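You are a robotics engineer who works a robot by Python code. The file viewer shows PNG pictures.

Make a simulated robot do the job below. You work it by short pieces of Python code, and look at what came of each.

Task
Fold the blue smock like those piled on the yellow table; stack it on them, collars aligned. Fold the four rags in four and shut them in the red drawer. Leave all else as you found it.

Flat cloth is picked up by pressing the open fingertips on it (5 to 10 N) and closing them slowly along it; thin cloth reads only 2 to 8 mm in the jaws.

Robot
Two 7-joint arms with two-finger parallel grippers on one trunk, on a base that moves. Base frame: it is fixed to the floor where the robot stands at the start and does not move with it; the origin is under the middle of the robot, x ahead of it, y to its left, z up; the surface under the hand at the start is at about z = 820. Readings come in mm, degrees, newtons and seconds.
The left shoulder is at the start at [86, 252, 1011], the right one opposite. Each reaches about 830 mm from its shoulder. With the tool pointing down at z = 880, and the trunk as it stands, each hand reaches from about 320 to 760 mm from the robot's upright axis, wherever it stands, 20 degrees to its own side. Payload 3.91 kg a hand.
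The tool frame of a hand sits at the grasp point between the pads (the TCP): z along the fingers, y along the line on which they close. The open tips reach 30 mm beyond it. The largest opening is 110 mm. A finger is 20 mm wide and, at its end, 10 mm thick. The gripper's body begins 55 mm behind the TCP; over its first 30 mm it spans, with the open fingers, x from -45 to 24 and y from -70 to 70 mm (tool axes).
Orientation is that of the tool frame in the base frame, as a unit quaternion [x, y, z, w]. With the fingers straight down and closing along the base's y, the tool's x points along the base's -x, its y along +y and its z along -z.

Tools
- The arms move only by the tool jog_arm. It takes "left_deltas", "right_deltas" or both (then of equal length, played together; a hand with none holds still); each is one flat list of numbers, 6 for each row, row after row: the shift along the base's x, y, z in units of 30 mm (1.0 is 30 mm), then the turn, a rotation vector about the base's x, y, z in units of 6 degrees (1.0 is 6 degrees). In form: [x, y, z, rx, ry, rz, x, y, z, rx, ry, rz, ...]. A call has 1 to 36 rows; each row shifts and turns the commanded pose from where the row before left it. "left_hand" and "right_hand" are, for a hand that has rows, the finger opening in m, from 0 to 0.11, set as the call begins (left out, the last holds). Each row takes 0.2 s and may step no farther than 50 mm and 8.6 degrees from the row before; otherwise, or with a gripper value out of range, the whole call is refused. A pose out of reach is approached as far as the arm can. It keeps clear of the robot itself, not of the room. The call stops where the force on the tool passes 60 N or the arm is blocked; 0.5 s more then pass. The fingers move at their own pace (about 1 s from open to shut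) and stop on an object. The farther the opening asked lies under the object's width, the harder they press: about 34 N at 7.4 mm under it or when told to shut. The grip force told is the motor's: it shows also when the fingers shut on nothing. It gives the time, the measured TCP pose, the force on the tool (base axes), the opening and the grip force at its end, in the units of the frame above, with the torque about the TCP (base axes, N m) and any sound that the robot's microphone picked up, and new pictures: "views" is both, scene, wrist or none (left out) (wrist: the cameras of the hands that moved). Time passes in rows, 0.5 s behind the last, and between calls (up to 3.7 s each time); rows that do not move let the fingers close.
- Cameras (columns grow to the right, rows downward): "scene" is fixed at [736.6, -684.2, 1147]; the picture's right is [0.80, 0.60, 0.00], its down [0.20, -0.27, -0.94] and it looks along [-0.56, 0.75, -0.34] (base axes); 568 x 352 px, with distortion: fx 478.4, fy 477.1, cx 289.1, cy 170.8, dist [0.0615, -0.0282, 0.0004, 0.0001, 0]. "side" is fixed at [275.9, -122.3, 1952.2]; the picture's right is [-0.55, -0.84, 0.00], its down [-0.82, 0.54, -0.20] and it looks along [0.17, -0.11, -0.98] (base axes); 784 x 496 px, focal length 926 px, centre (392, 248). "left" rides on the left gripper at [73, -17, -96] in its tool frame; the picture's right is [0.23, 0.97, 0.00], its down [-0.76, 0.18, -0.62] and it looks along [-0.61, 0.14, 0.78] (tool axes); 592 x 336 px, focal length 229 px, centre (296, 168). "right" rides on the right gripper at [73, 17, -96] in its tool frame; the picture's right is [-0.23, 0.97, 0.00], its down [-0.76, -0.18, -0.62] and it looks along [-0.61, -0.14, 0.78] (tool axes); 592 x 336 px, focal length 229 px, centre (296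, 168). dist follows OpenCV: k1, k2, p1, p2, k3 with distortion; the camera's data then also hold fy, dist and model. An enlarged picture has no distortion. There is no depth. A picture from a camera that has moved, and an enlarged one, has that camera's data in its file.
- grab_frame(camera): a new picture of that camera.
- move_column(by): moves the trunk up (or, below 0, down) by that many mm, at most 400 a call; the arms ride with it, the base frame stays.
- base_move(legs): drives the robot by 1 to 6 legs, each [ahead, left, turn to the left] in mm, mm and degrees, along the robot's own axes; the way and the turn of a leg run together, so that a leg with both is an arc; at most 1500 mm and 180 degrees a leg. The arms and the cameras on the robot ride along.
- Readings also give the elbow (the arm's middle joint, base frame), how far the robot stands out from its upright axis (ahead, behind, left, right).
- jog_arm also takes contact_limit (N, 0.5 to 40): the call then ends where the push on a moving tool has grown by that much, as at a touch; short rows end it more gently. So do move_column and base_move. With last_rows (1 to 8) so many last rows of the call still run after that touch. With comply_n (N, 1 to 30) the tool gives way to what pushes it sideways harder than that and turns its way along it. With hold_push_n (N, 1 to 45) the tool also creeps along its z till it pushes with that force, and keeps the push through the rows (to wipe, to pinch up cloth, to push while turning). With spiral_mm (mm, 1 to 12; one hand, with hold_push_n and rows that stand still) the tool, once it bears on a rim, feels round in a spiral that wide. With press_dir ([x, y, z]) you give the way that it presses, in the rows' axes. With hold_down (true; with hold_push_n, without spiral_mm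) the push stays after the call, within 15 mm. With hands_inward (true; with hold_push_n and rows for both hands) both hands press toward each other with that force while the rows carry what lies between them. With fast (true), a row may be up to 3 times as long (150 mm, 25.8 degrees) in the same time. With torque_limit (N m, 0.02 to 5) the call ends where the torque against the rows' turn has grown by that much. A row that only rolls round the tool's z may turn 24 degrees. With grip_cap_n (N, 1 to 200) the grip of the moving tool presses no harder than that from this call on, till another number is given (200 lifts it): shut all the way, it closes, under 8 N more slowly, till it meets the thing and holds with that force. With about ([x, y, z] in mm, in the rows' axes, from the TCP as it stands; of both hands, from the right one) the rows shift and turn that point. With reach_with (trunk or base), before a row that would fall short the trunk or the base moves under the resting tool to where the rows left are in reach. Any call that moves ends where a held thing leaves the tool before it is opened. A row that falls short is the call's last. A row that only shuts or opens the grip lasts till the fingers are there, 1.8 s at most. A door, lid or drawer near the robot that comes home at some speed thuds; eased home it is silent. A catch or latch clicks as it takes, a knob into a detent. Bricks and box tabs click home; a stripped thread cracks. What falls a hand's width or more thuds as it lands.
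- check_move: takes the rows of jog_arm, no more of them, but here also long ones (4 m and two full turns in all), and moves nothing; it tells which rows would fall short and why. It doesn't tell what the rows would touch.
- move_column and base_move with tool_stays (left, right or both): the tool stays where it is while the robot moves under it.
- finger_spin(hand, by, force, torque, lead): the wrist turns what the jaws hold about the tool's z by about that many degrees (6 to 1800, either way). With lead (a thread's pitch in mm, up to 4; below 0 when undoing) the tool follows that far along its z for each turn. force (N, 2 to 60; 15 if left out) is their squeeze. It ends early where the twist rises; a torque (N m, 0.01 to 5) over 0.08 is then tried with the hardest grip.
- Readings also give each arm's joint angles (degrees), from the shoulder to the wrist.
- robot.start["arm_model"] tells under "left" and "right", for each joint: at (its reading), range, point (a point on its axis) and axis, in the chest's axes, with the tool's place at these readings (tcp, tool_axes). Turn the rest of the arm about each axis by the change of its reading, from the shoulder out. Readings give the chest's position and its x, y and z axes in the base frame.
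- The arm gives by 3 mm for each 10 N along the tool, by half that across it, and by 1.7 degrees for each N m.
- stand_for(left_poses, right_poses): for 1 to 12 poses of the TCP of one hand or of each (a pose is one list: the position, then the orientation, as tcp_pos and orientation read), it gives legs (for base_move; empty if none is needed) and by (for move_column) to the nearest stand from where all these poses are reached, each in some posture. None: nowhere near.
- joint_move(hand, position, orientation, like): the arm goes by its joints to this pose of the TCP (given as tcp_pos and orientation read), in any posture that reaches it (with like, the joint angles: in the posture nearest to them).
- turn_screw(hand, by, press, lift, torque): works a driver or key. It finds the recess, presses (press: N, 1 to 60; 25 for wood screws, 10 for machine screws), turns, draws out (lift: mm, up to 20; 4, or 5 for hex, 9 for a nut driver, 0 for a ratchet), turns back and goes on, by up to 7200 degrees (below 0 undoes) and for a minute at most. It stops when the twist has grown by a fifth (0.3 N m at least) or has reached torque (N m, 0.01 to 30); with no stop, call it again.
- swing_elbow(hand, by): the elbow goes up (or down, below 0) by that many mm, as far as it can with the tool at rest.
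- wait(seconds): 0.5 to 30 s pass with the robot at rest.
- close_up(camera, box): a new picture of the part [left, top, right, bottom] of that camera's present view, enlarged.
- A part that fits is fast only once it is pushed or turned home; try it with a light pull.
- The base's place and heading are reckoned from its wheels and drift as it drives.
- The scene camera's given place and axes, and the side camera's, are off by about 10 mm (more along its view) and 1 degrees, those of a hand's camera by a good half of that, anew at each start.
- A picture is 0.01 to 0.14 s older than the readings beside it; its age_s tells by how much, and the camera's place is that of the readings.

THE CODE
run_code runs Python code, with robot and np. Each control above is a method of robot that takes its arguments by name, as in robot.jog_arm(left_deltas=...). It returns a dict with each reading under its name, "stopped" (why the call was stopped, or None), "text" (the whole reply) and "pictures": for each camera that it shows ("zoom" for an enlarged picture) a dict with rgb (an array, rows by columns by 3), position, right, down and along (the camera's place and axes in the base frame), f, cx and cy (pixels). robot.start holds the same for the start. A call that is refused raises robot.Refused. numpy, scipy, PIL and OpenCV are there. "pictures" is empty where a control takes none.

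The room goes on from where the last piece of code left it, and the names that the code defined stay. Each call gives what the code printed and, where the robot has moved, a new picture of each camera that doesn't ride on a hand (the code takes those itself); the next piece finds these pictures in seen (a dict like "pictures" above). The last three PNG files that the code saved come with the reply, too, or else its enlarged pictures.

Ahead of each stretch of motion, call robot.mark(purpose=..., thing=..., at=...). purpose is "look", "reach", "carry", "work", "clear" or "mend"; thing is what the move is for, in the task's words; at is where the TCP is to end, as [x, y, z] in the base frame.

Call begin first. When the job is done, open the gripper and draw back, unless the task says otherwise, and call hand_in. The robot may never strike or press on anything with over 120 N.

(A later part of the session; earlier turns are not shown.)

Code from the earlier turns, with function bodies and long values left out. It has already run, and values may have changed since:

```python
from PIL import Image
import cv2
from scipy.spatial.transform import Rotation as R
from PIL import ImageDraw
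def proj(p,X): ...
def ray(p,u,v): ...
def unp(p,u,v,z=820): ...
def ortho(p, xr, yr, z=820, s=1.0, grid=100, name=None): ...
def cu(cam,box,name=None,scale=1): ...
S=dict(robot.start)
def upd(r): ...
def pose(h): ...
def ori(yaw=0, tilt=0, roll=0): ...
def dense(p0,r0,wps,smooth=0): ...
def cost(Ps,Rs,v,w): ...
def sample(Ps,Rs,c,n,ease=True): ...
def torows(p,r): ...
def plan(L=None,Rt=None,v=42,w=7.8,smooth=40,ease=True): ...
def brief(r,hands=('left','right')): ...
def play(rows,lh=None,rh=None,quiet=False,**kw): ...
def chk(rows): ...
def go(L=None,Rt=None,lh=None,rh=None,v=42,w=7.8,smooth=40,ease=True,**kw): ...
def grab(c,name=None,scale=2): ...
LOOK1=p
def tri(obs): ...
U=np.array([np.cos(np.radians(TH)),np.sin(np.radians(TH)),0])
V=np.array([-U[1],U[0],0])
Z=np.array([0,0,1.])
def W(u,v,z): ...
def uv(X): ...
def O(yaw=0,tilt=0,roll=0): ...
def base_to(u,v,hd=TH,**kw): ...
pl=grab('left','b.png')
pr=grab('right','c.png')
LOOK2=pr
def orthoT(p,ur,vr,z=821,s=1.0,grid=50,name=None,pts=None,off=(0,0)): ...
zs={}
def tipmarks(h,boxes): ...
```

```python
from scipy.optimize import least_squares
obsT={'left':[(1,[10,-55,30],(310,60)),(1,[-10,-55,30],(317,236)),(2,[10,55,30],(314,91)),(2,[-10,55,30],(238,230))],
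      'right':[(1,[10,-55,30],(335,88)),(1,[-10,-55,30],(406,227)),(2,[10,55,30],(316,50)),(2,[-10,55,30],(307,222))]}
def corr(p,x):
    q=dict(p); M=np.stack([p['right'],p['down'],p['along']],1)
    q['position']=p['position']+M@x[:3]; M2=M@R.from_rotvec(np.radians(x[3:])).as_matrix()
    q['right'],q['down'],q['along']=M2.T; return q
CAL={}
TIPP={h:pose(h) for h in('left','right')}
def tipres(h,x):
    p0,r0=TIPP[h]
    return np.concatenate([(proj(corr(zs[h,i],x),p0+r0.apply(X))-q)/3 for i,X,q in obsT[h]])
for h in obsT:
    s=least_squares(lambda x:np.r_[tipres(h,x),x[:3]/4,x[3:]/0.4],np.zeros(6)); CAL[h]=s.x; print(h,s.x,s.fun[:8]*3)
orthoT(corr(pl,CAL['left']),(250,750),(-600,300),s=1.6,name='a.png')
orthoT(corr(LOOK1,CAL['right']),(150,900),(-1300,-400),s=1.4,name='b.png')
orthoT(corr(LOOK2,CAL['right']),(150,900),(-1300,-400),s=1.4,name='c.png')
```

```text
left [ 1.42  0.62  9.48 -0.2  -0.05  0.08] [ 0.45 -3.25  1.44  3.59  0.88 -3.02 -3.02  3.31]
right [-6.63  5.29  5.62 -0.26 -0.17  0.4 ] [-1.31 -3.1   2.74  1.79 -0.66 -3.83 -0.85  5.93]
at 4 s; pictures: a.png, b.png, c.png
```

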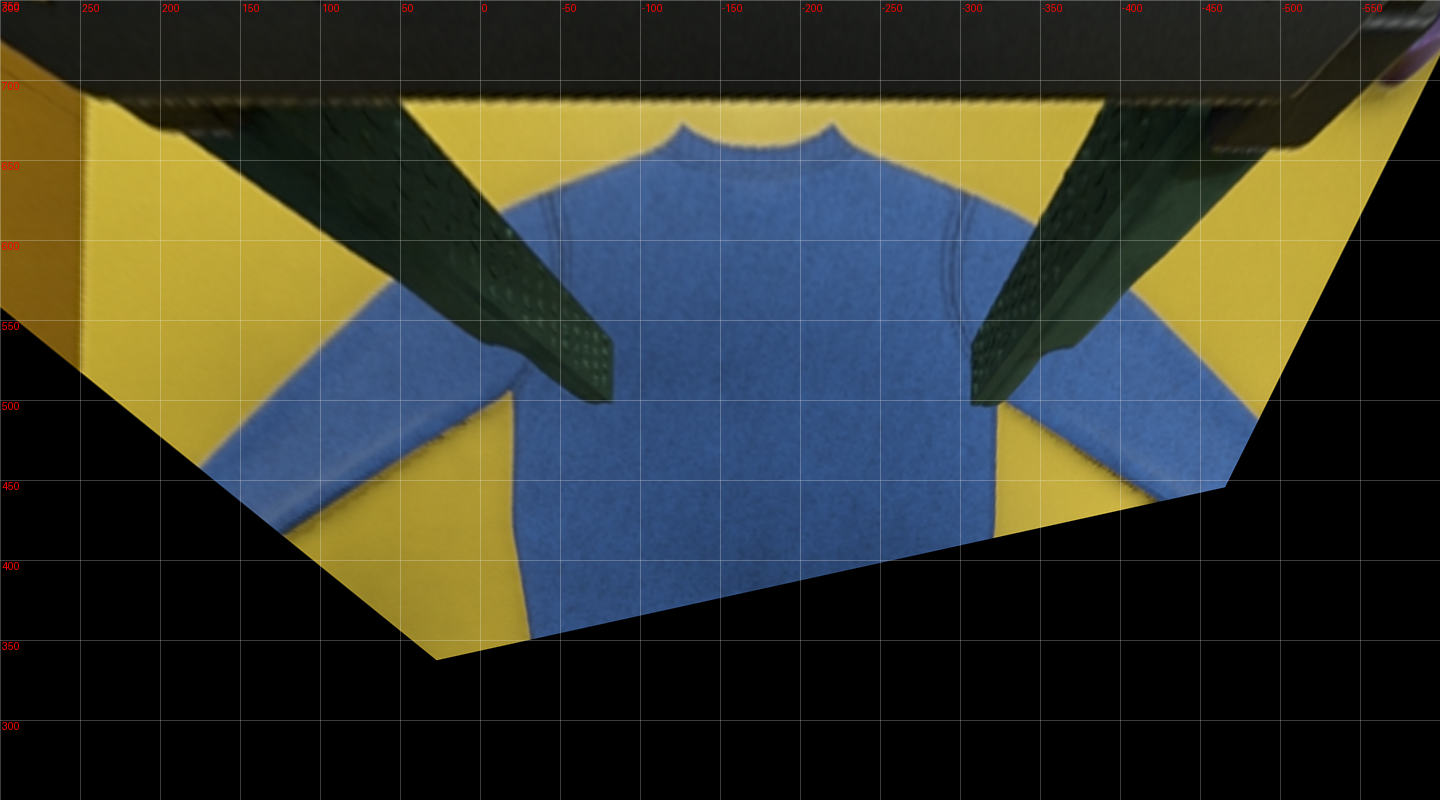

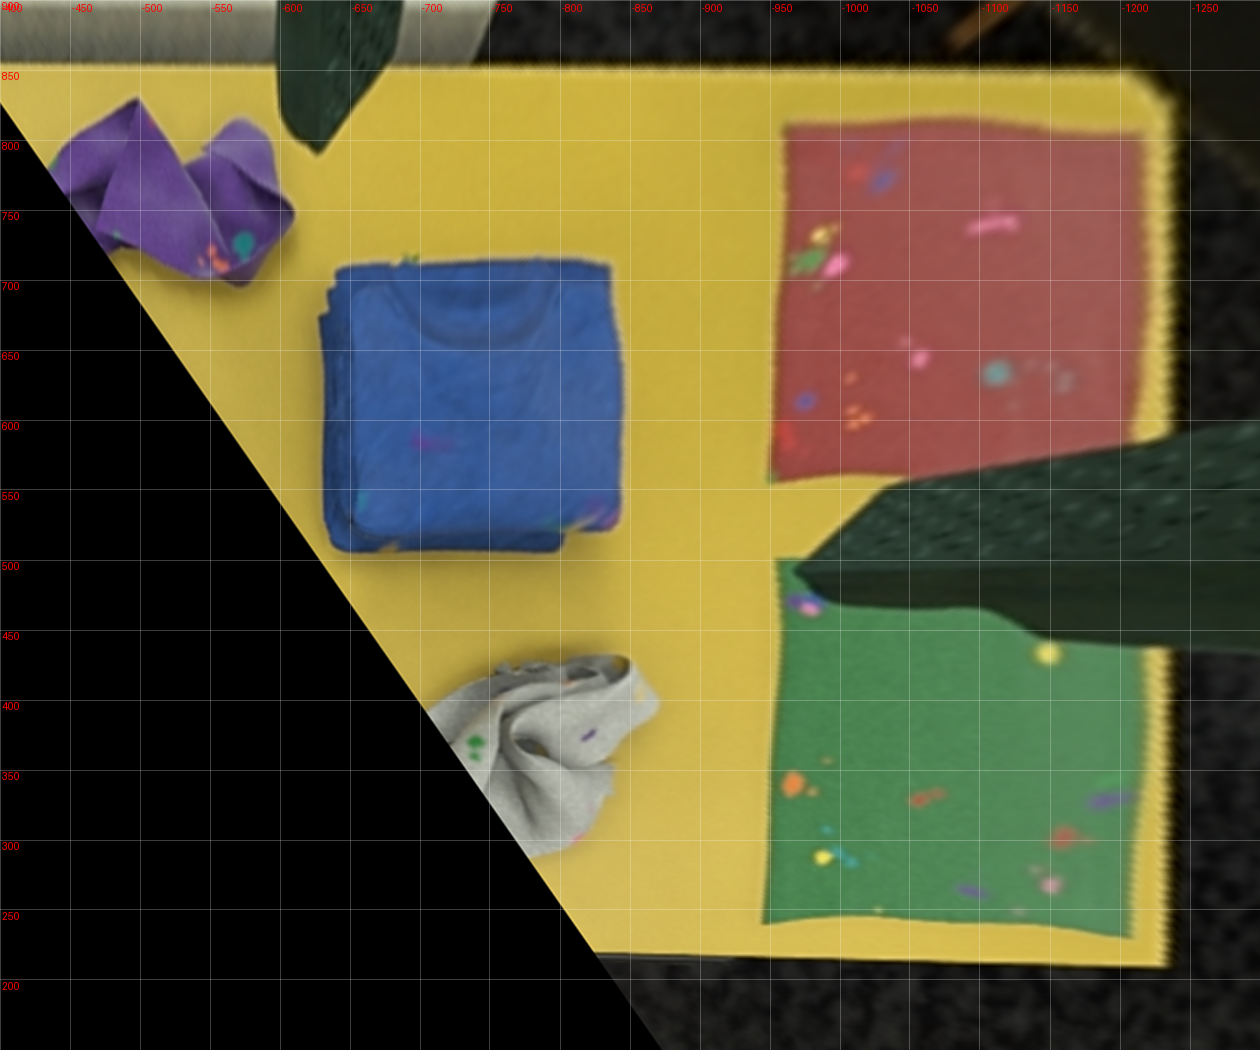

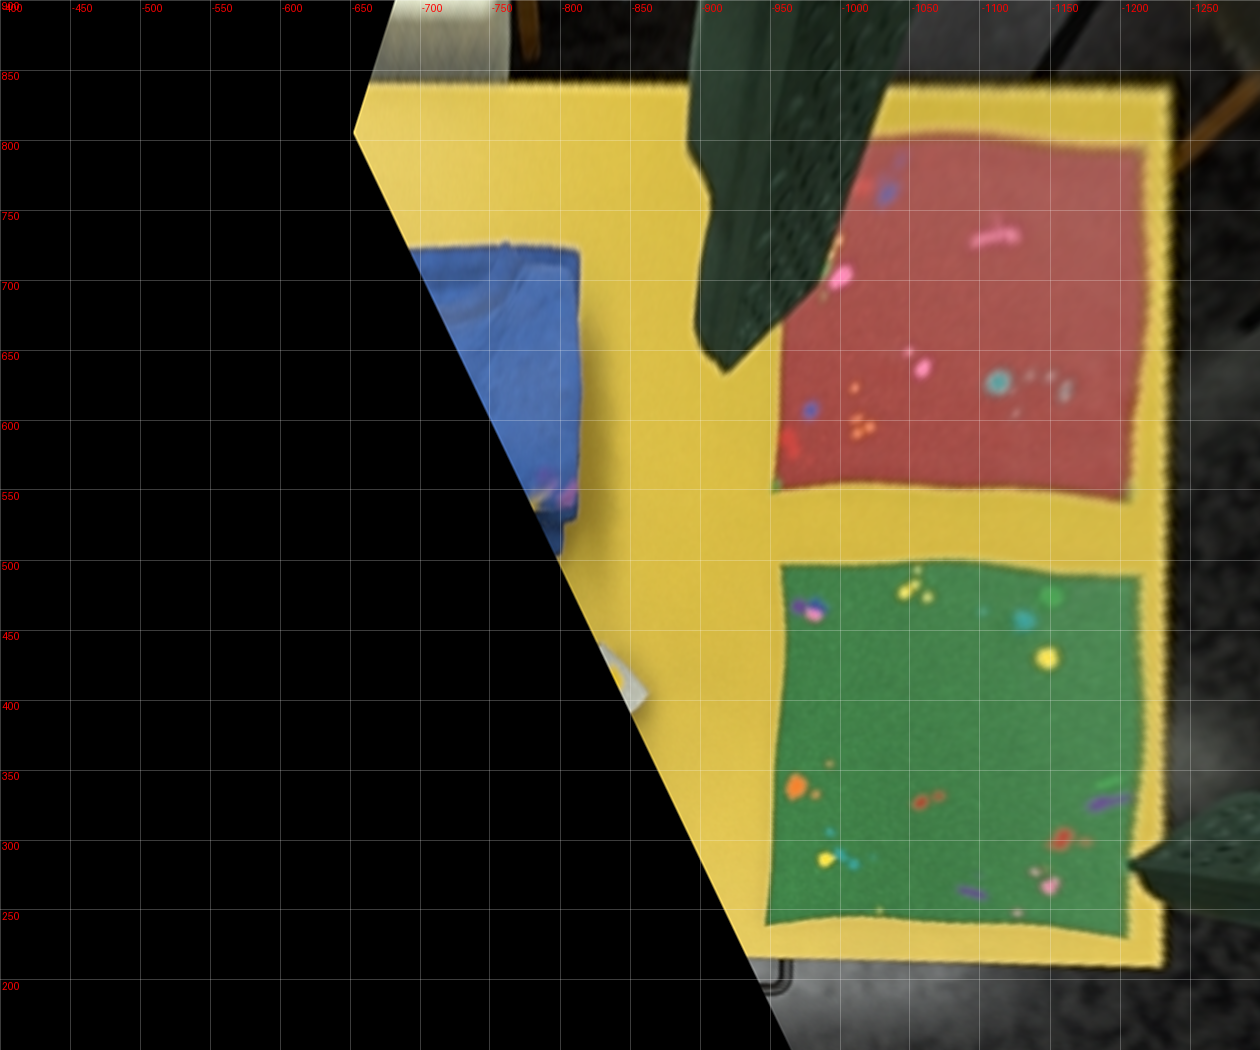

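```python
def hc(h,name=None,scale=2):
    return corr(grab(h,name,scale),CAL[h])
SOFF=(19,9)
GR=np.array([412,-521.]); GL=np.array([412,176.])
rows=plan(L=[(W(*GL,930),O(35))],Rt=[(W(400,-560,1000),O(-38)),(W(*GR,930),O(-35))],smooth=80)
c=chk(rows)
if 'every row' in c['text']:
    robot.mark(purpose='reach',thing='cuffs of the blue smock',at=list(W(*GR,930)))
    r=play(rows,lh=40,rh=40)
    orthoT(hc('right'),(330,530),(-650,-400),s=4,name='a.png',pts=[GR],grid=25)
    orthoT(hc('left'),(330,530),(50,300),s=4,name='b.png',pts=[GL],grid=25)
```

```text
every row is in reach
stopped: None t 7.2
  left [434.5, 108.9, 929.4] F [-0.4, -0.3, 0.3] w 40.1 g 0.0 J [136.3, 67.7, -84.0, 113.7, -79.2, 103.4, -97.2] elb [246.9, 341.9, 1044.0]
  right [325.0, -579.7, 929.2] F [0.0, -0.1, 0.2] w 39.6 g 0.1 J [11.5, 132.4, 21.7, 113.3, -56.4, 69.2, -111.5] elb [48.0, -679.0, 1213.0]
  | left joints allow a turn about the tool's z of: [70.0, -270.0] | right joints allow a turn about the tool's z of: [290.0, -70.0]
at 7 s; pictures: scene, side, a.png, b.png
```

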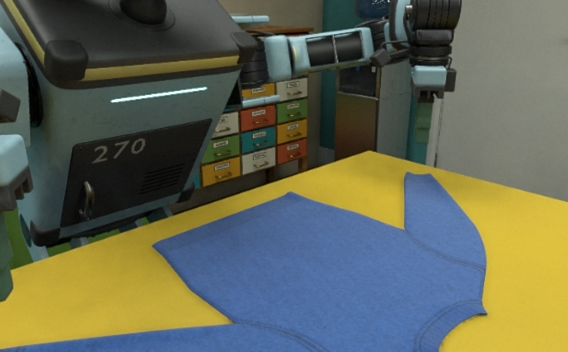

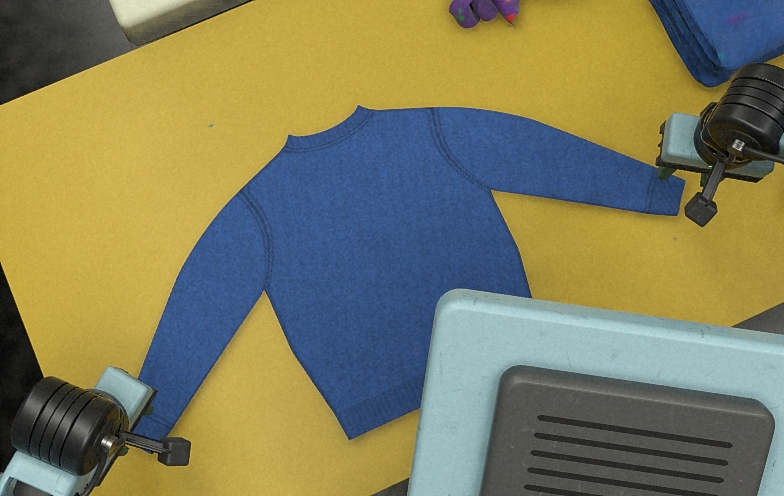

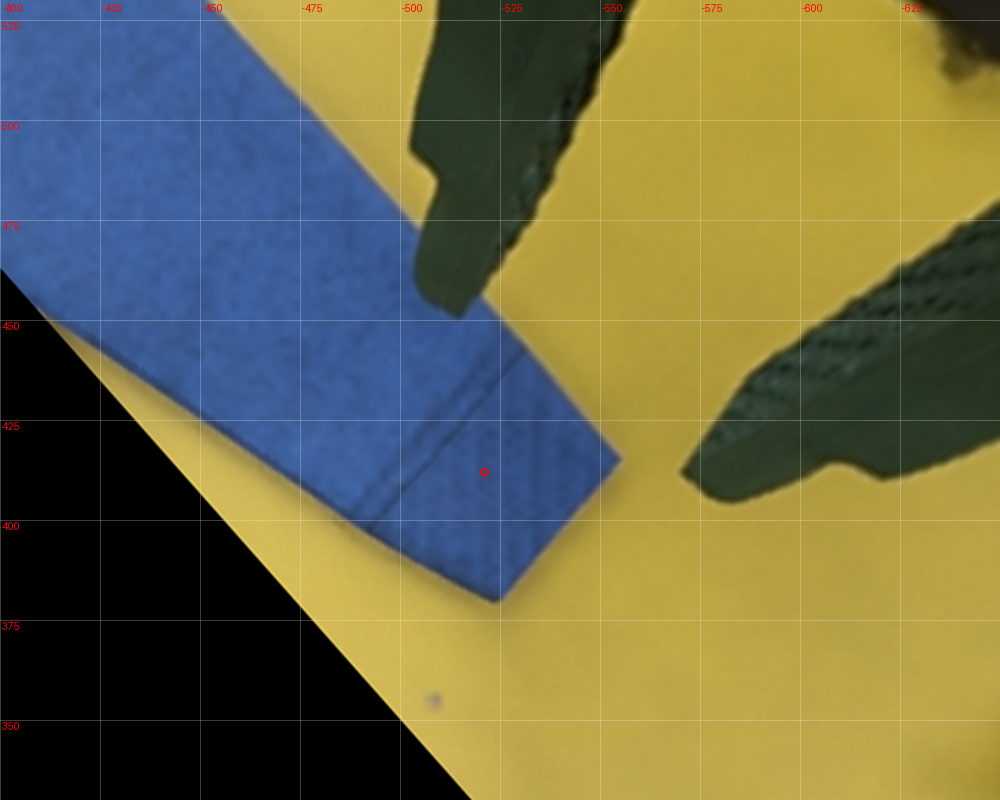

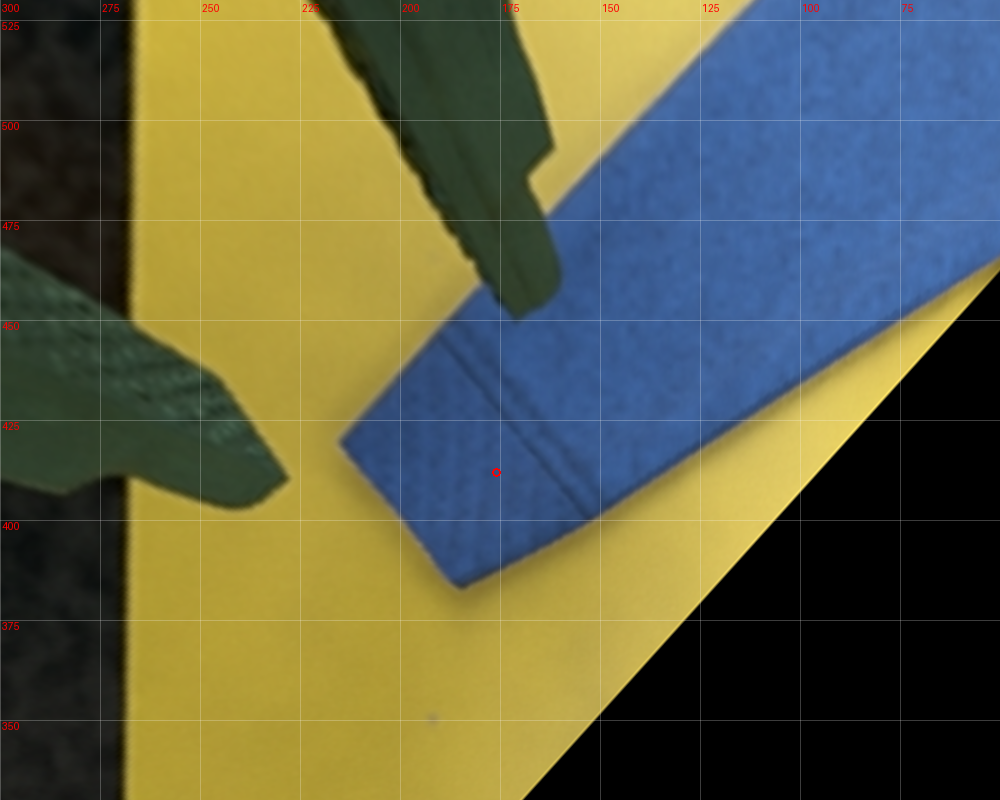

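```python
def still(hs,n): return {h:np.zeros((n,6)) for h in hs}
GR=np.array([415,-519.]); GL=np.array([418,179.])
r=go(L=[(W(*GL,859),O(37))],Rt=[(W(*GR,859),O(-37))],v=25)
robot.mark(purpose='work',thing='pinch the cuffs of the blue smock',at=list(W(*GR,851)))
r=play(still(['left','right'],2),hold_push_n=7)
```

```text
stopped: None t 8.5
  left [440.7, 110.5, 859.4] F [-0.3, 0.2, 0.2] w 40.1 g 0.2 J [128.1, 69.2, -86.6, 115.3, -86.4, 94.9, -96.4] elb [243.0, 347.0, 1019.9]
  right [328.4, -577.6, 859.2] F [0.1, 0.0, 0.0] w 39.6 g 0.0 J [3.3, 132.9, 19.4, 115.7, -62.7, 59.1, -106.0] elb [76.9, -682.0, 1195.0]
  | left joints allow a turn about the tool's z of: [70.0, -260.0] | right joints allow a turn about the tool's z of: [290.0, -70.0]
stopped: None t 9.2
  left [441.0, 110.5, 853.5] F [-0.1, 0.0, 0.0] w 40.1 g 0.1 J [127.4, 69.3, -86.9, 115.4, -86.9, 94.3, -96.4] elb [243.0, 346.9, 1019.1]
  right [328.1, -577.7, 853.7] F [0.0, -0.3, 0.1] w 39.6 g 0.1 J [2.6, 132.9, 19.2, 115.9, -63.2, 58.4, -105.7] elb [79.0, -682.1, 1193.1]
  | left joints allow a turn about the tool's z of: [70.0, -260.0] | right joints allow a turn about the tool's z of: [290.0, -70.0]
at 9 s; pictures: scene, side
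```

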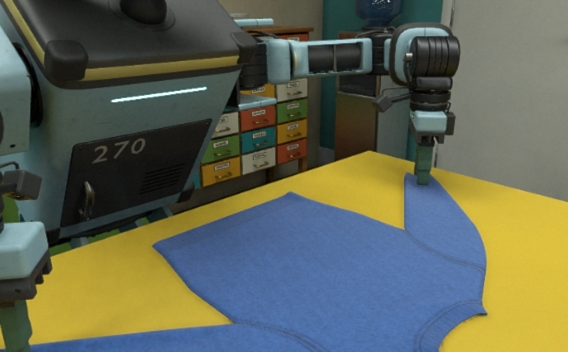

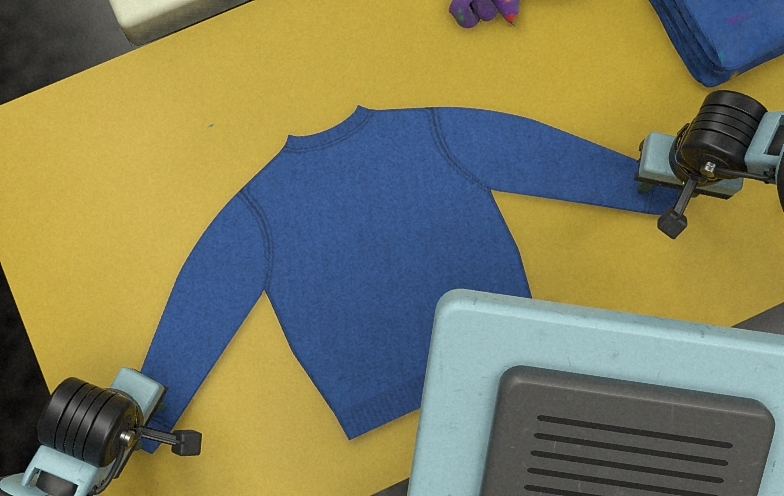

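```python
r=play(still(['left','right'],6),hold_push_n=7)
hc('right','a.png');hc('left','b.png')
```

```text
stopped: None t 10.6
  left [441.0, 110.8, 850.8] F [0.2, -0.2, 6.7] w 40.0 g 0.1 J [126.9, 69.3, -86.9, 115.5, -87.4, 93.9, -96.4] elb [243.0, 346.7, 1017.0]
  right [328.1, -577.6, 850.2] F [-0.4, -0.2, 6.7] w 39.6 g 0.1 J [2.0, 133.1, 19.2, 115.9, -63.7, 57.8, -105.4] elb [81.2, -682.0, 1191.9]
  | left joints allow a turn about the tool's z of: [70.0, -260.0] | right joints allow a turn about the tool's z of: [280.0, -70.0]
at 11 s; pictures: scene, side, a.png, b.png
```

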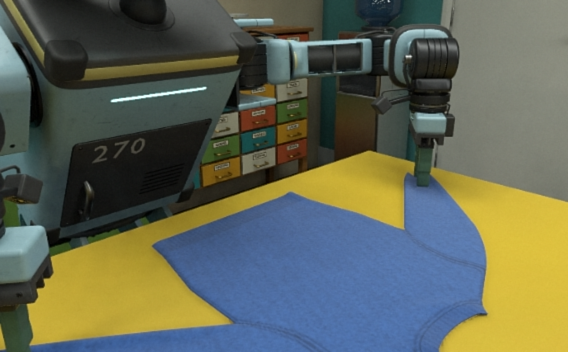

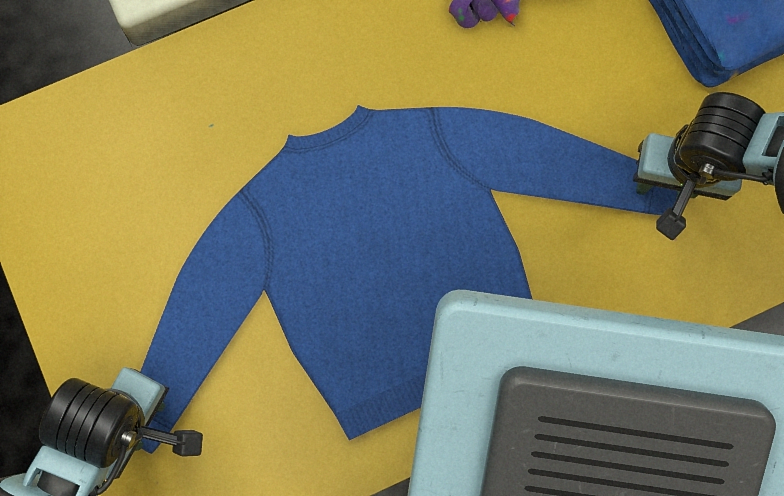

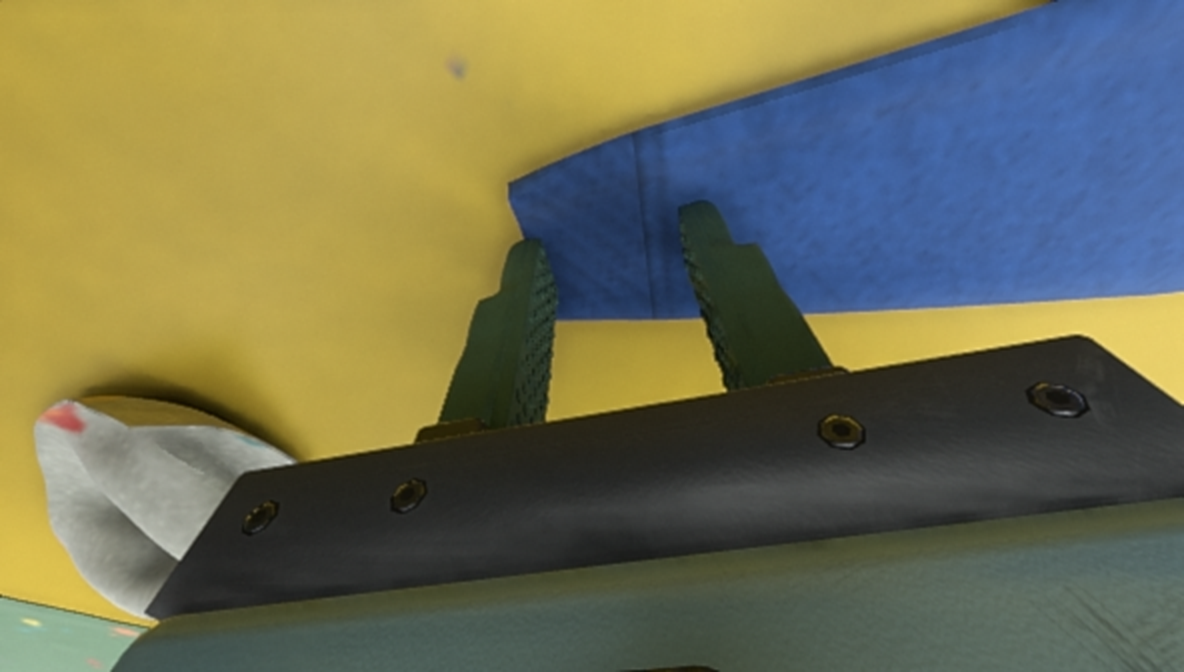

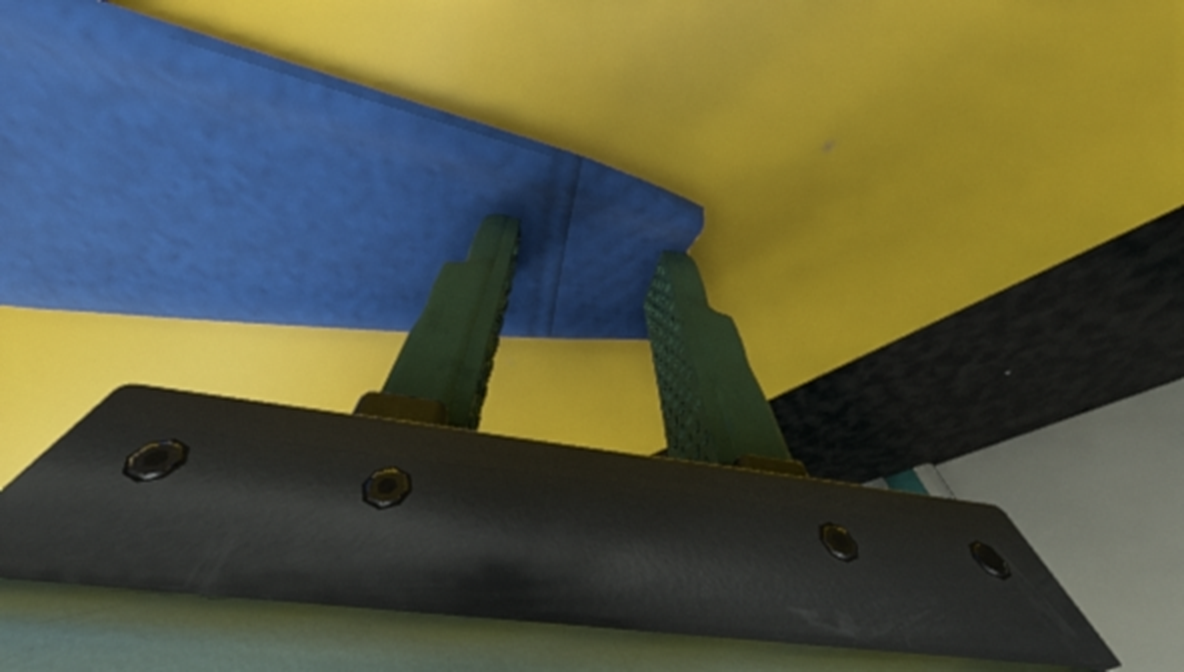

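```python
r=play(still(['left','right'],5),lh=0,rh=0,hold_push_n=7)
hc('right','a.png');hc('left','b.png')
```

```text
stopped: None t 16.8
  left [441.0, 111.1, 850.8] F [-0.8, -0.4, 7.2] w 3.7 g 11.3 J [126.6, 69.4, -86.5, 115.6, -87.5, 93.8, -96.5] elb [243.0, 346.7, 1017.0]
  right [328.6, -577.9, 850.2] F [0.8, 0.9, 4.9] w 3.8 g 8.1 J [1.9, 132.9, 19.3, 115.6, -63.5, 58.0, -105.5] elb [81.1, -682.0, 1190.9]
  | left joints allow a turn about the tool's z of: [70.0, -260.0] | right joints allow a turn about the tool's z of: [280.0, -70.0]
at 17 s; pictures: scene, side, a.png, b.png
```

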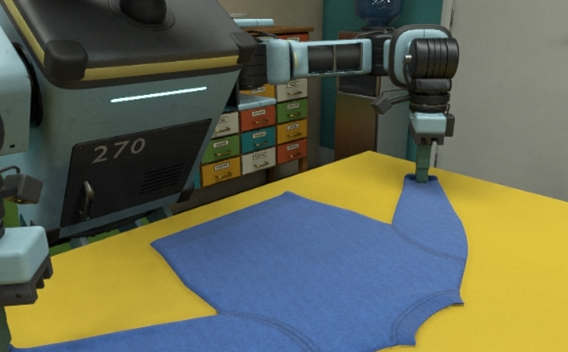

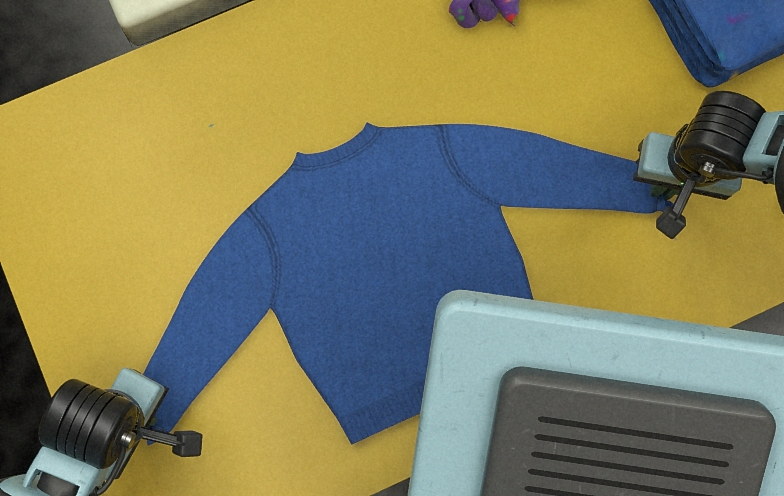

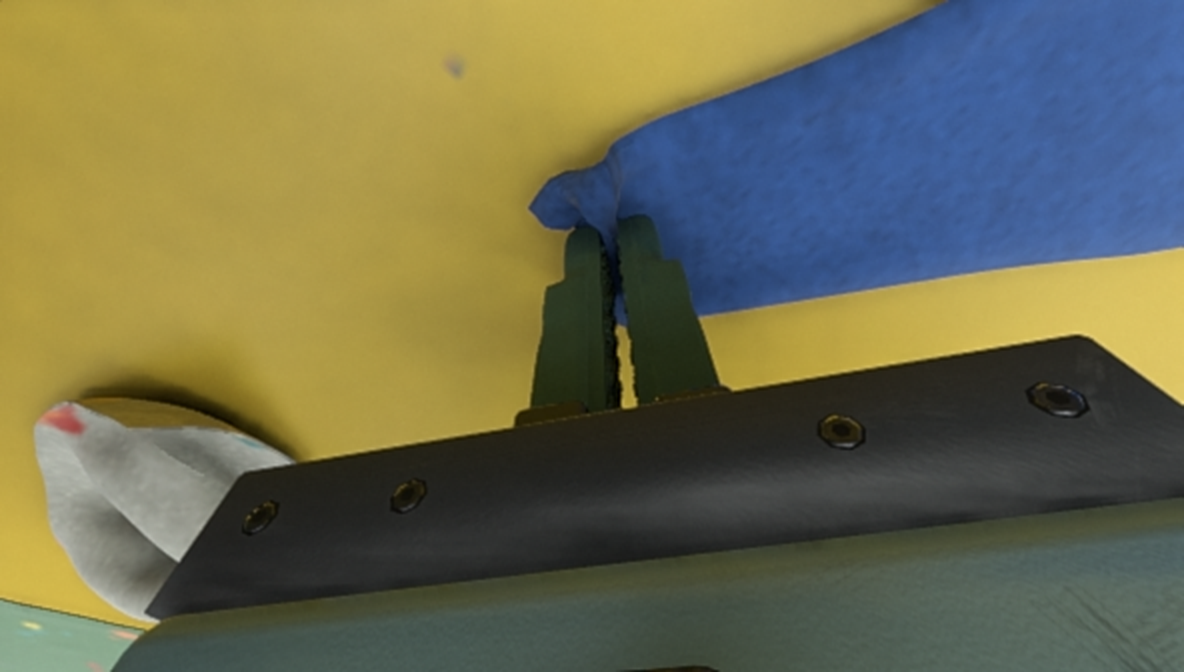

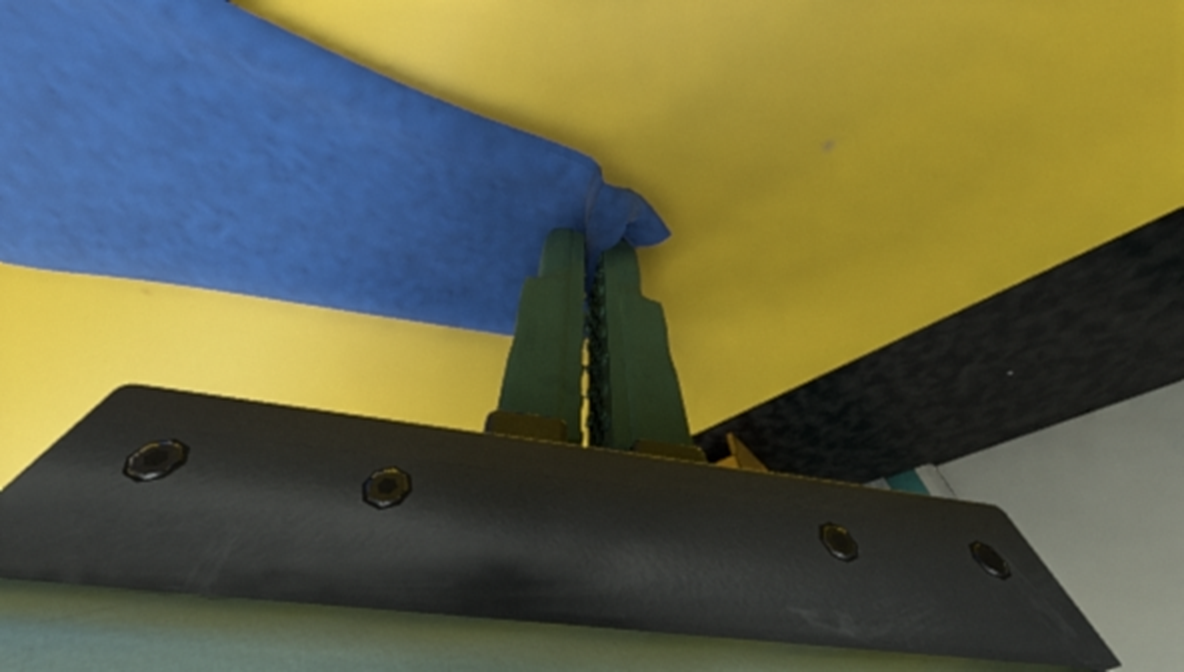

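```python
SOFF=(16,7)
def top(name='a.png',ur=(220,760),vr=(-600,280),s=1.6,z=821,pts=None):
    return orthoT(grab('side'),ur,vr,z=z,s=s,name=name,off=SOFF,pts=pts)
top()
cu('scene',[120,150,500,352],'b.png',2.5);
```

```text
at 17 s; pictures: a.png, b.png
```

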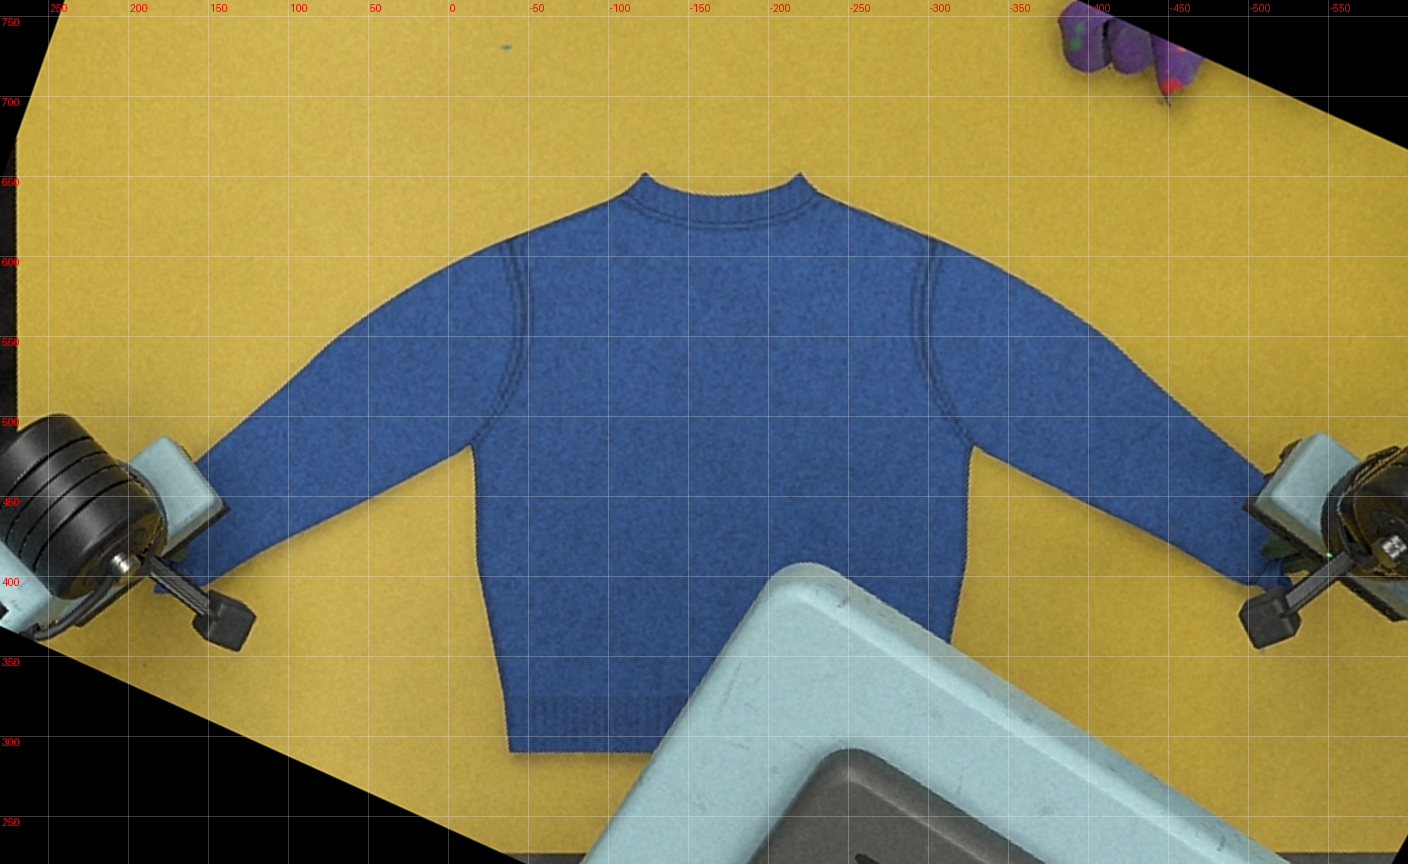

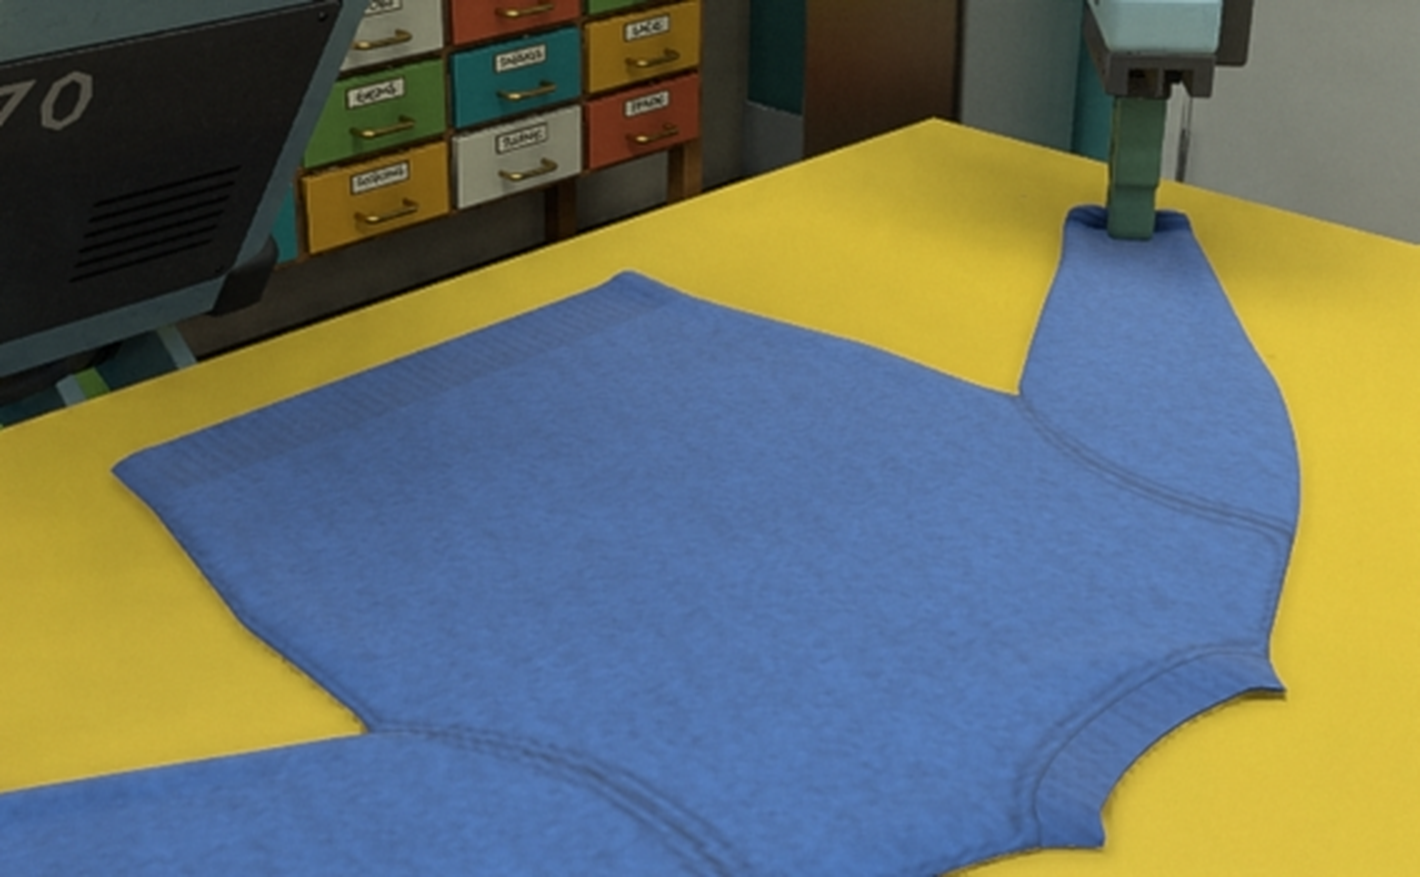

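```python
def T2(u,v,z,r): return (W(u,v,z)-r.apply([0,0,30]),r)
def tip(h):
    p,r=pose(h); return uv(p+r.apply([0,0,30]))
def arc(a,b,h,o0,o1,n=14,e=1.0):
    # tip path a->b (u,v,z), elliptic bow of height h; o=(yaw,tilt,roll)
    a=np.array(a,float);b=np.array(b,float);o0=np.array(o0,float);o1=np.array(o1,float);out=[]
    for t in np.linspace(0,1,n+1)[1:]:
        s=(1-np.cos(np.pi*t))/2; q=a+(b-a)*s; q[2]+=h*np.sin(np.pi*t)**e if t<1 else 0
        out.append(T2(*q,O(*(o0+(o1-o0)*t))))
    return out
wp=arc(tip('right'),(345,-190,832),125,(-37,0,0),(40,0,-22),e=1.3)
rows=plan(Rt=wp,v=28,smooth=0); print(len(rows['right']))
c=chk(rows)
if 'every row' in c['text']:
    robot.mark(purpose='work',thing='fold the right sleeve of the blue smock',at=list(wp[-1][0]))
    r=play(rows); top(); hc('right','b.png')
```

```text
18
right hand would fall short: row 11, 12, 13, 14, 15, 16, 17, 18 (row 11: joint 2 at its end (1 is at the shoulder); short by 24.0 mm and 3.0 degrees; another posture of the arm reaches the last pose; with reach_with the robot looks for a place from which the rows are in reach)
at 17 s; pictures: scene, side
```

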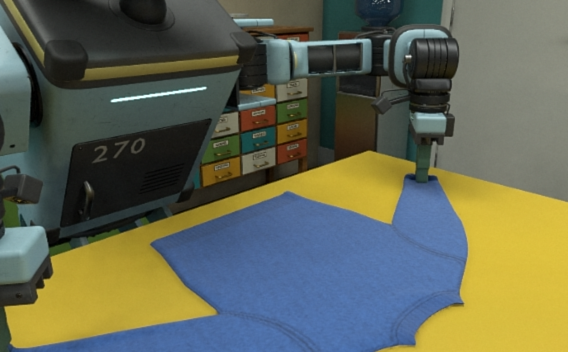

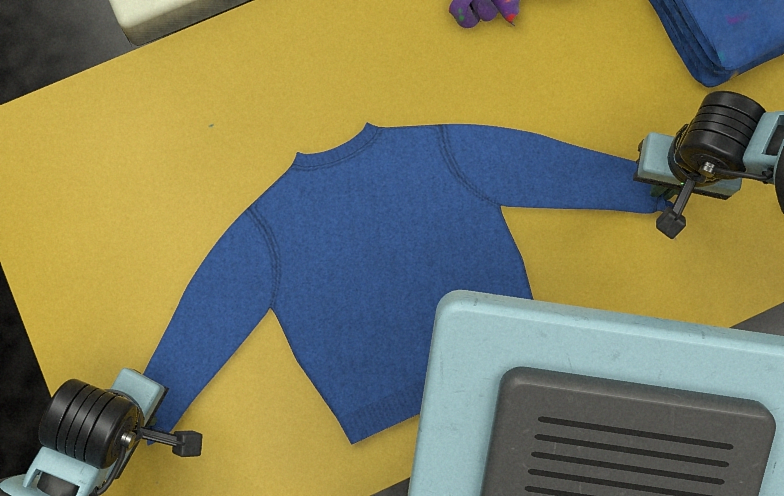

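```python
AM=robot.start['arm_model']
def fk_chest(h,q):
    m=AM[h]; Rm=np.eye(3); t=np.zeros(3); pts=[]
    for i in range(7):
        a=np.array(m['axis'][i]);a=a/np.linalg.norm(a);p=np.array(m['point'][i])
        pts.append(Rm@p+t)
        Ri=R.from_rotvec(a*np.radians(q[i]-m['at'][i])).as_matrix()
        t=t+Rm@(p-Ri@p); Rm=Rm@Ri
    return Rm@np.array(m['tcp'])+t, Rm@np.array(m['tool_axes']).T, np.array(pts)
def fk(h,q,ch=None):
    cp,ca=ch or (np.array(S['chest position']),np.array(S['chest axes']).T)
    p,Rm,pts=fk_chest(h,q); return cp+ca@p, ca@Rm, cp+pts@ca.T
for h in('left','right'):
    p,Rm,pts=fk(h,S[h+'_joint angles']); print(h,p,S[h+'_tcp_pos'],pts[3],S[h+'_elbow']); print(np.array([uv(x) for x in pts]))
p,Rm,pts=fk('right',S['left_joint angles']); print(uv(p),Rm,uv(pts[3]))
print(S['chest position'],S['chest axes'])
for o1 in[(40,0,0),(20,0,0),(20,0,-10),(0,0,0),(30,-15,-15)]:
    wp=arc(tip('right'),(345,-190,832),125,(-37,0,0),o1,e=1.3)
    print(o1,end=' ');chk(plan(Rt=wp,v=28,smooth=0))
```

```text
left [440.8  110.52 850.65] [441.0, 111.1, 850.8] [ 241.92  347.13 1016.91] [243.0, 346.7, 1017.0]
[[  37.84   10.42 1011.2 ]
 [  38.19   80.42 1011.2 ]
 [  73.76  173.69 1012.09]
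 [ 184.64  380.71 1016.91]
 [ 273.73  330.11 1025.46]
 [ 416.92  178.79 1040.68]
 [ 417.28  178.58  985.67]]
right [ 328.6  -578.21  850.11] [328.6, -577.9, 850.2] [  80.45 -682.3  1191.33] [81.1, -682.0, 1190.9]
[[  36.05 -353.57 1011.2 ]
 [  35.7  -423.57 1011.2 ]
 [  72.6  -496.89 1068.03]
 [ 186.2  -661.31 1191.33]
 [ 274.36 -627.62 1150.63]
 [ 414.95 -519.89 1040.08]
 [ 415.   -519.8   985.06]]
[ 414.51 -525.01  850.77] [[-0.69  0.73  0.01]
 [ 0.73  0.69  0.  ]
 [-0.    0.01 -1.  ]] [ 179.16 -725.25 1016.96]
[-6.5, -172.6, 1022.7] [[0.8075, -0.132, -0.5749], [0.1613, 0.9869, 0.0], [0.5673, -0.0927, 0.8182]]
(40, 0, 0) right hand would fall short: row 13, 14, 15, 16, 17 (row 13: joint 2 at its end (1 is at the shoulder); short by 26.0 mm and 4.0 degrees; another posture of the arm reaches the last pose; with reach_with the robot looks for a place from which the rows are in reach)
(20, 0, 0) right hand would fall short: row 13, 14, 15, 16, 17 (row 13: joint 2 at its end (1 is at the shoulder); short by 25.0 mm and 3.0 degrees; another posture of the arm reaches the last pose; with reach_with the robot looks for a place from which the rows are in reach)
(20, 0, -10) right hand would fall short: row 12, 13, 14, 15, 16, 17, 18 (row 12: joint 2 at its end (1 is at the shoulder); short by 26.0 mm and 3.0 degrees; another posture of the arm reaches the last pose; with reach_with the robot looks for a place from which the rows are in reach)
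(0, 0, 0) right hand would fall short: row 13, 14, 15, 16, 17 (row 13: joint 2 at its end (1 is at the shoulder); short by 24.0 mm and 2.0 degrees; another posture of the arm reaches the last pose; with reach_with the robot looks for a place from which the rows are in reach)
(30, -15, -15) right hand would fall short: row 11, 12, 13, 14, 15, 16, 17, 18 (row 11: joint 2 at its end (1 is at the shoulder); short by 21.0 mm and 3.0 degrees; another posture of the arm reaches the last pose; with reach_with the robot looks for a place from which the rows are in reach)
at 17 s; pictures: scene, side
```

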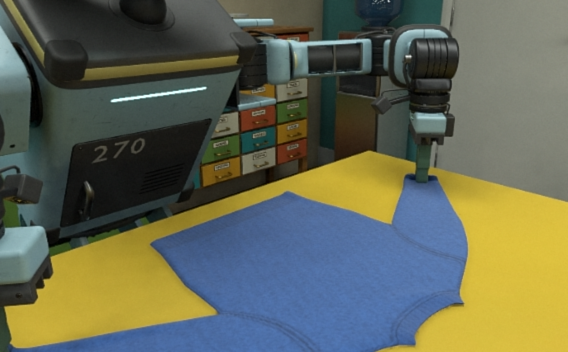

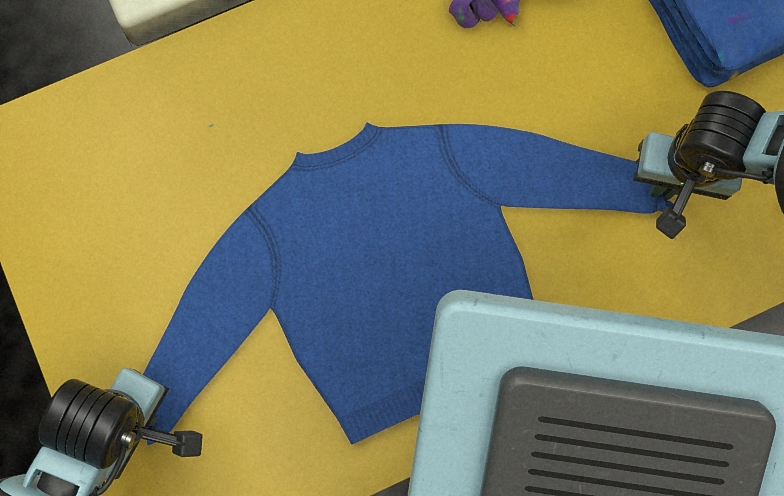

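```python
wp=arc(tip('left'),(345,-152,832),125,(37,0,0),(-35,0,22),e=1.3)
rows=plan(L=wp,v=28,smooth=0); print(len(rows['left']))
c=chk(rows)
if 'every row' in c['text']:
    robot.mark(purpose='work',thing='fold the left sleeve of the blue smock',at=list(wp[-1][0]))
    r=play(rows); top(); hc('left','b.png')
```

```text
18
every row is in reach
stopped: None t 20.9
  left [307.9, -211.7, 856.1] F [-0.4, -0.1, 1.2] w 3.6 g 11.9 J [140.9, 4.2, -99.2, 114.7, -85.1, 97.8, -106.2] elb [368.9, 17.0, 1098.1]
  | left joints allow a turn about the tool's z of: [60.0, -280.0]
at 21 s; pictures: scene, side, a.png, b.png
```

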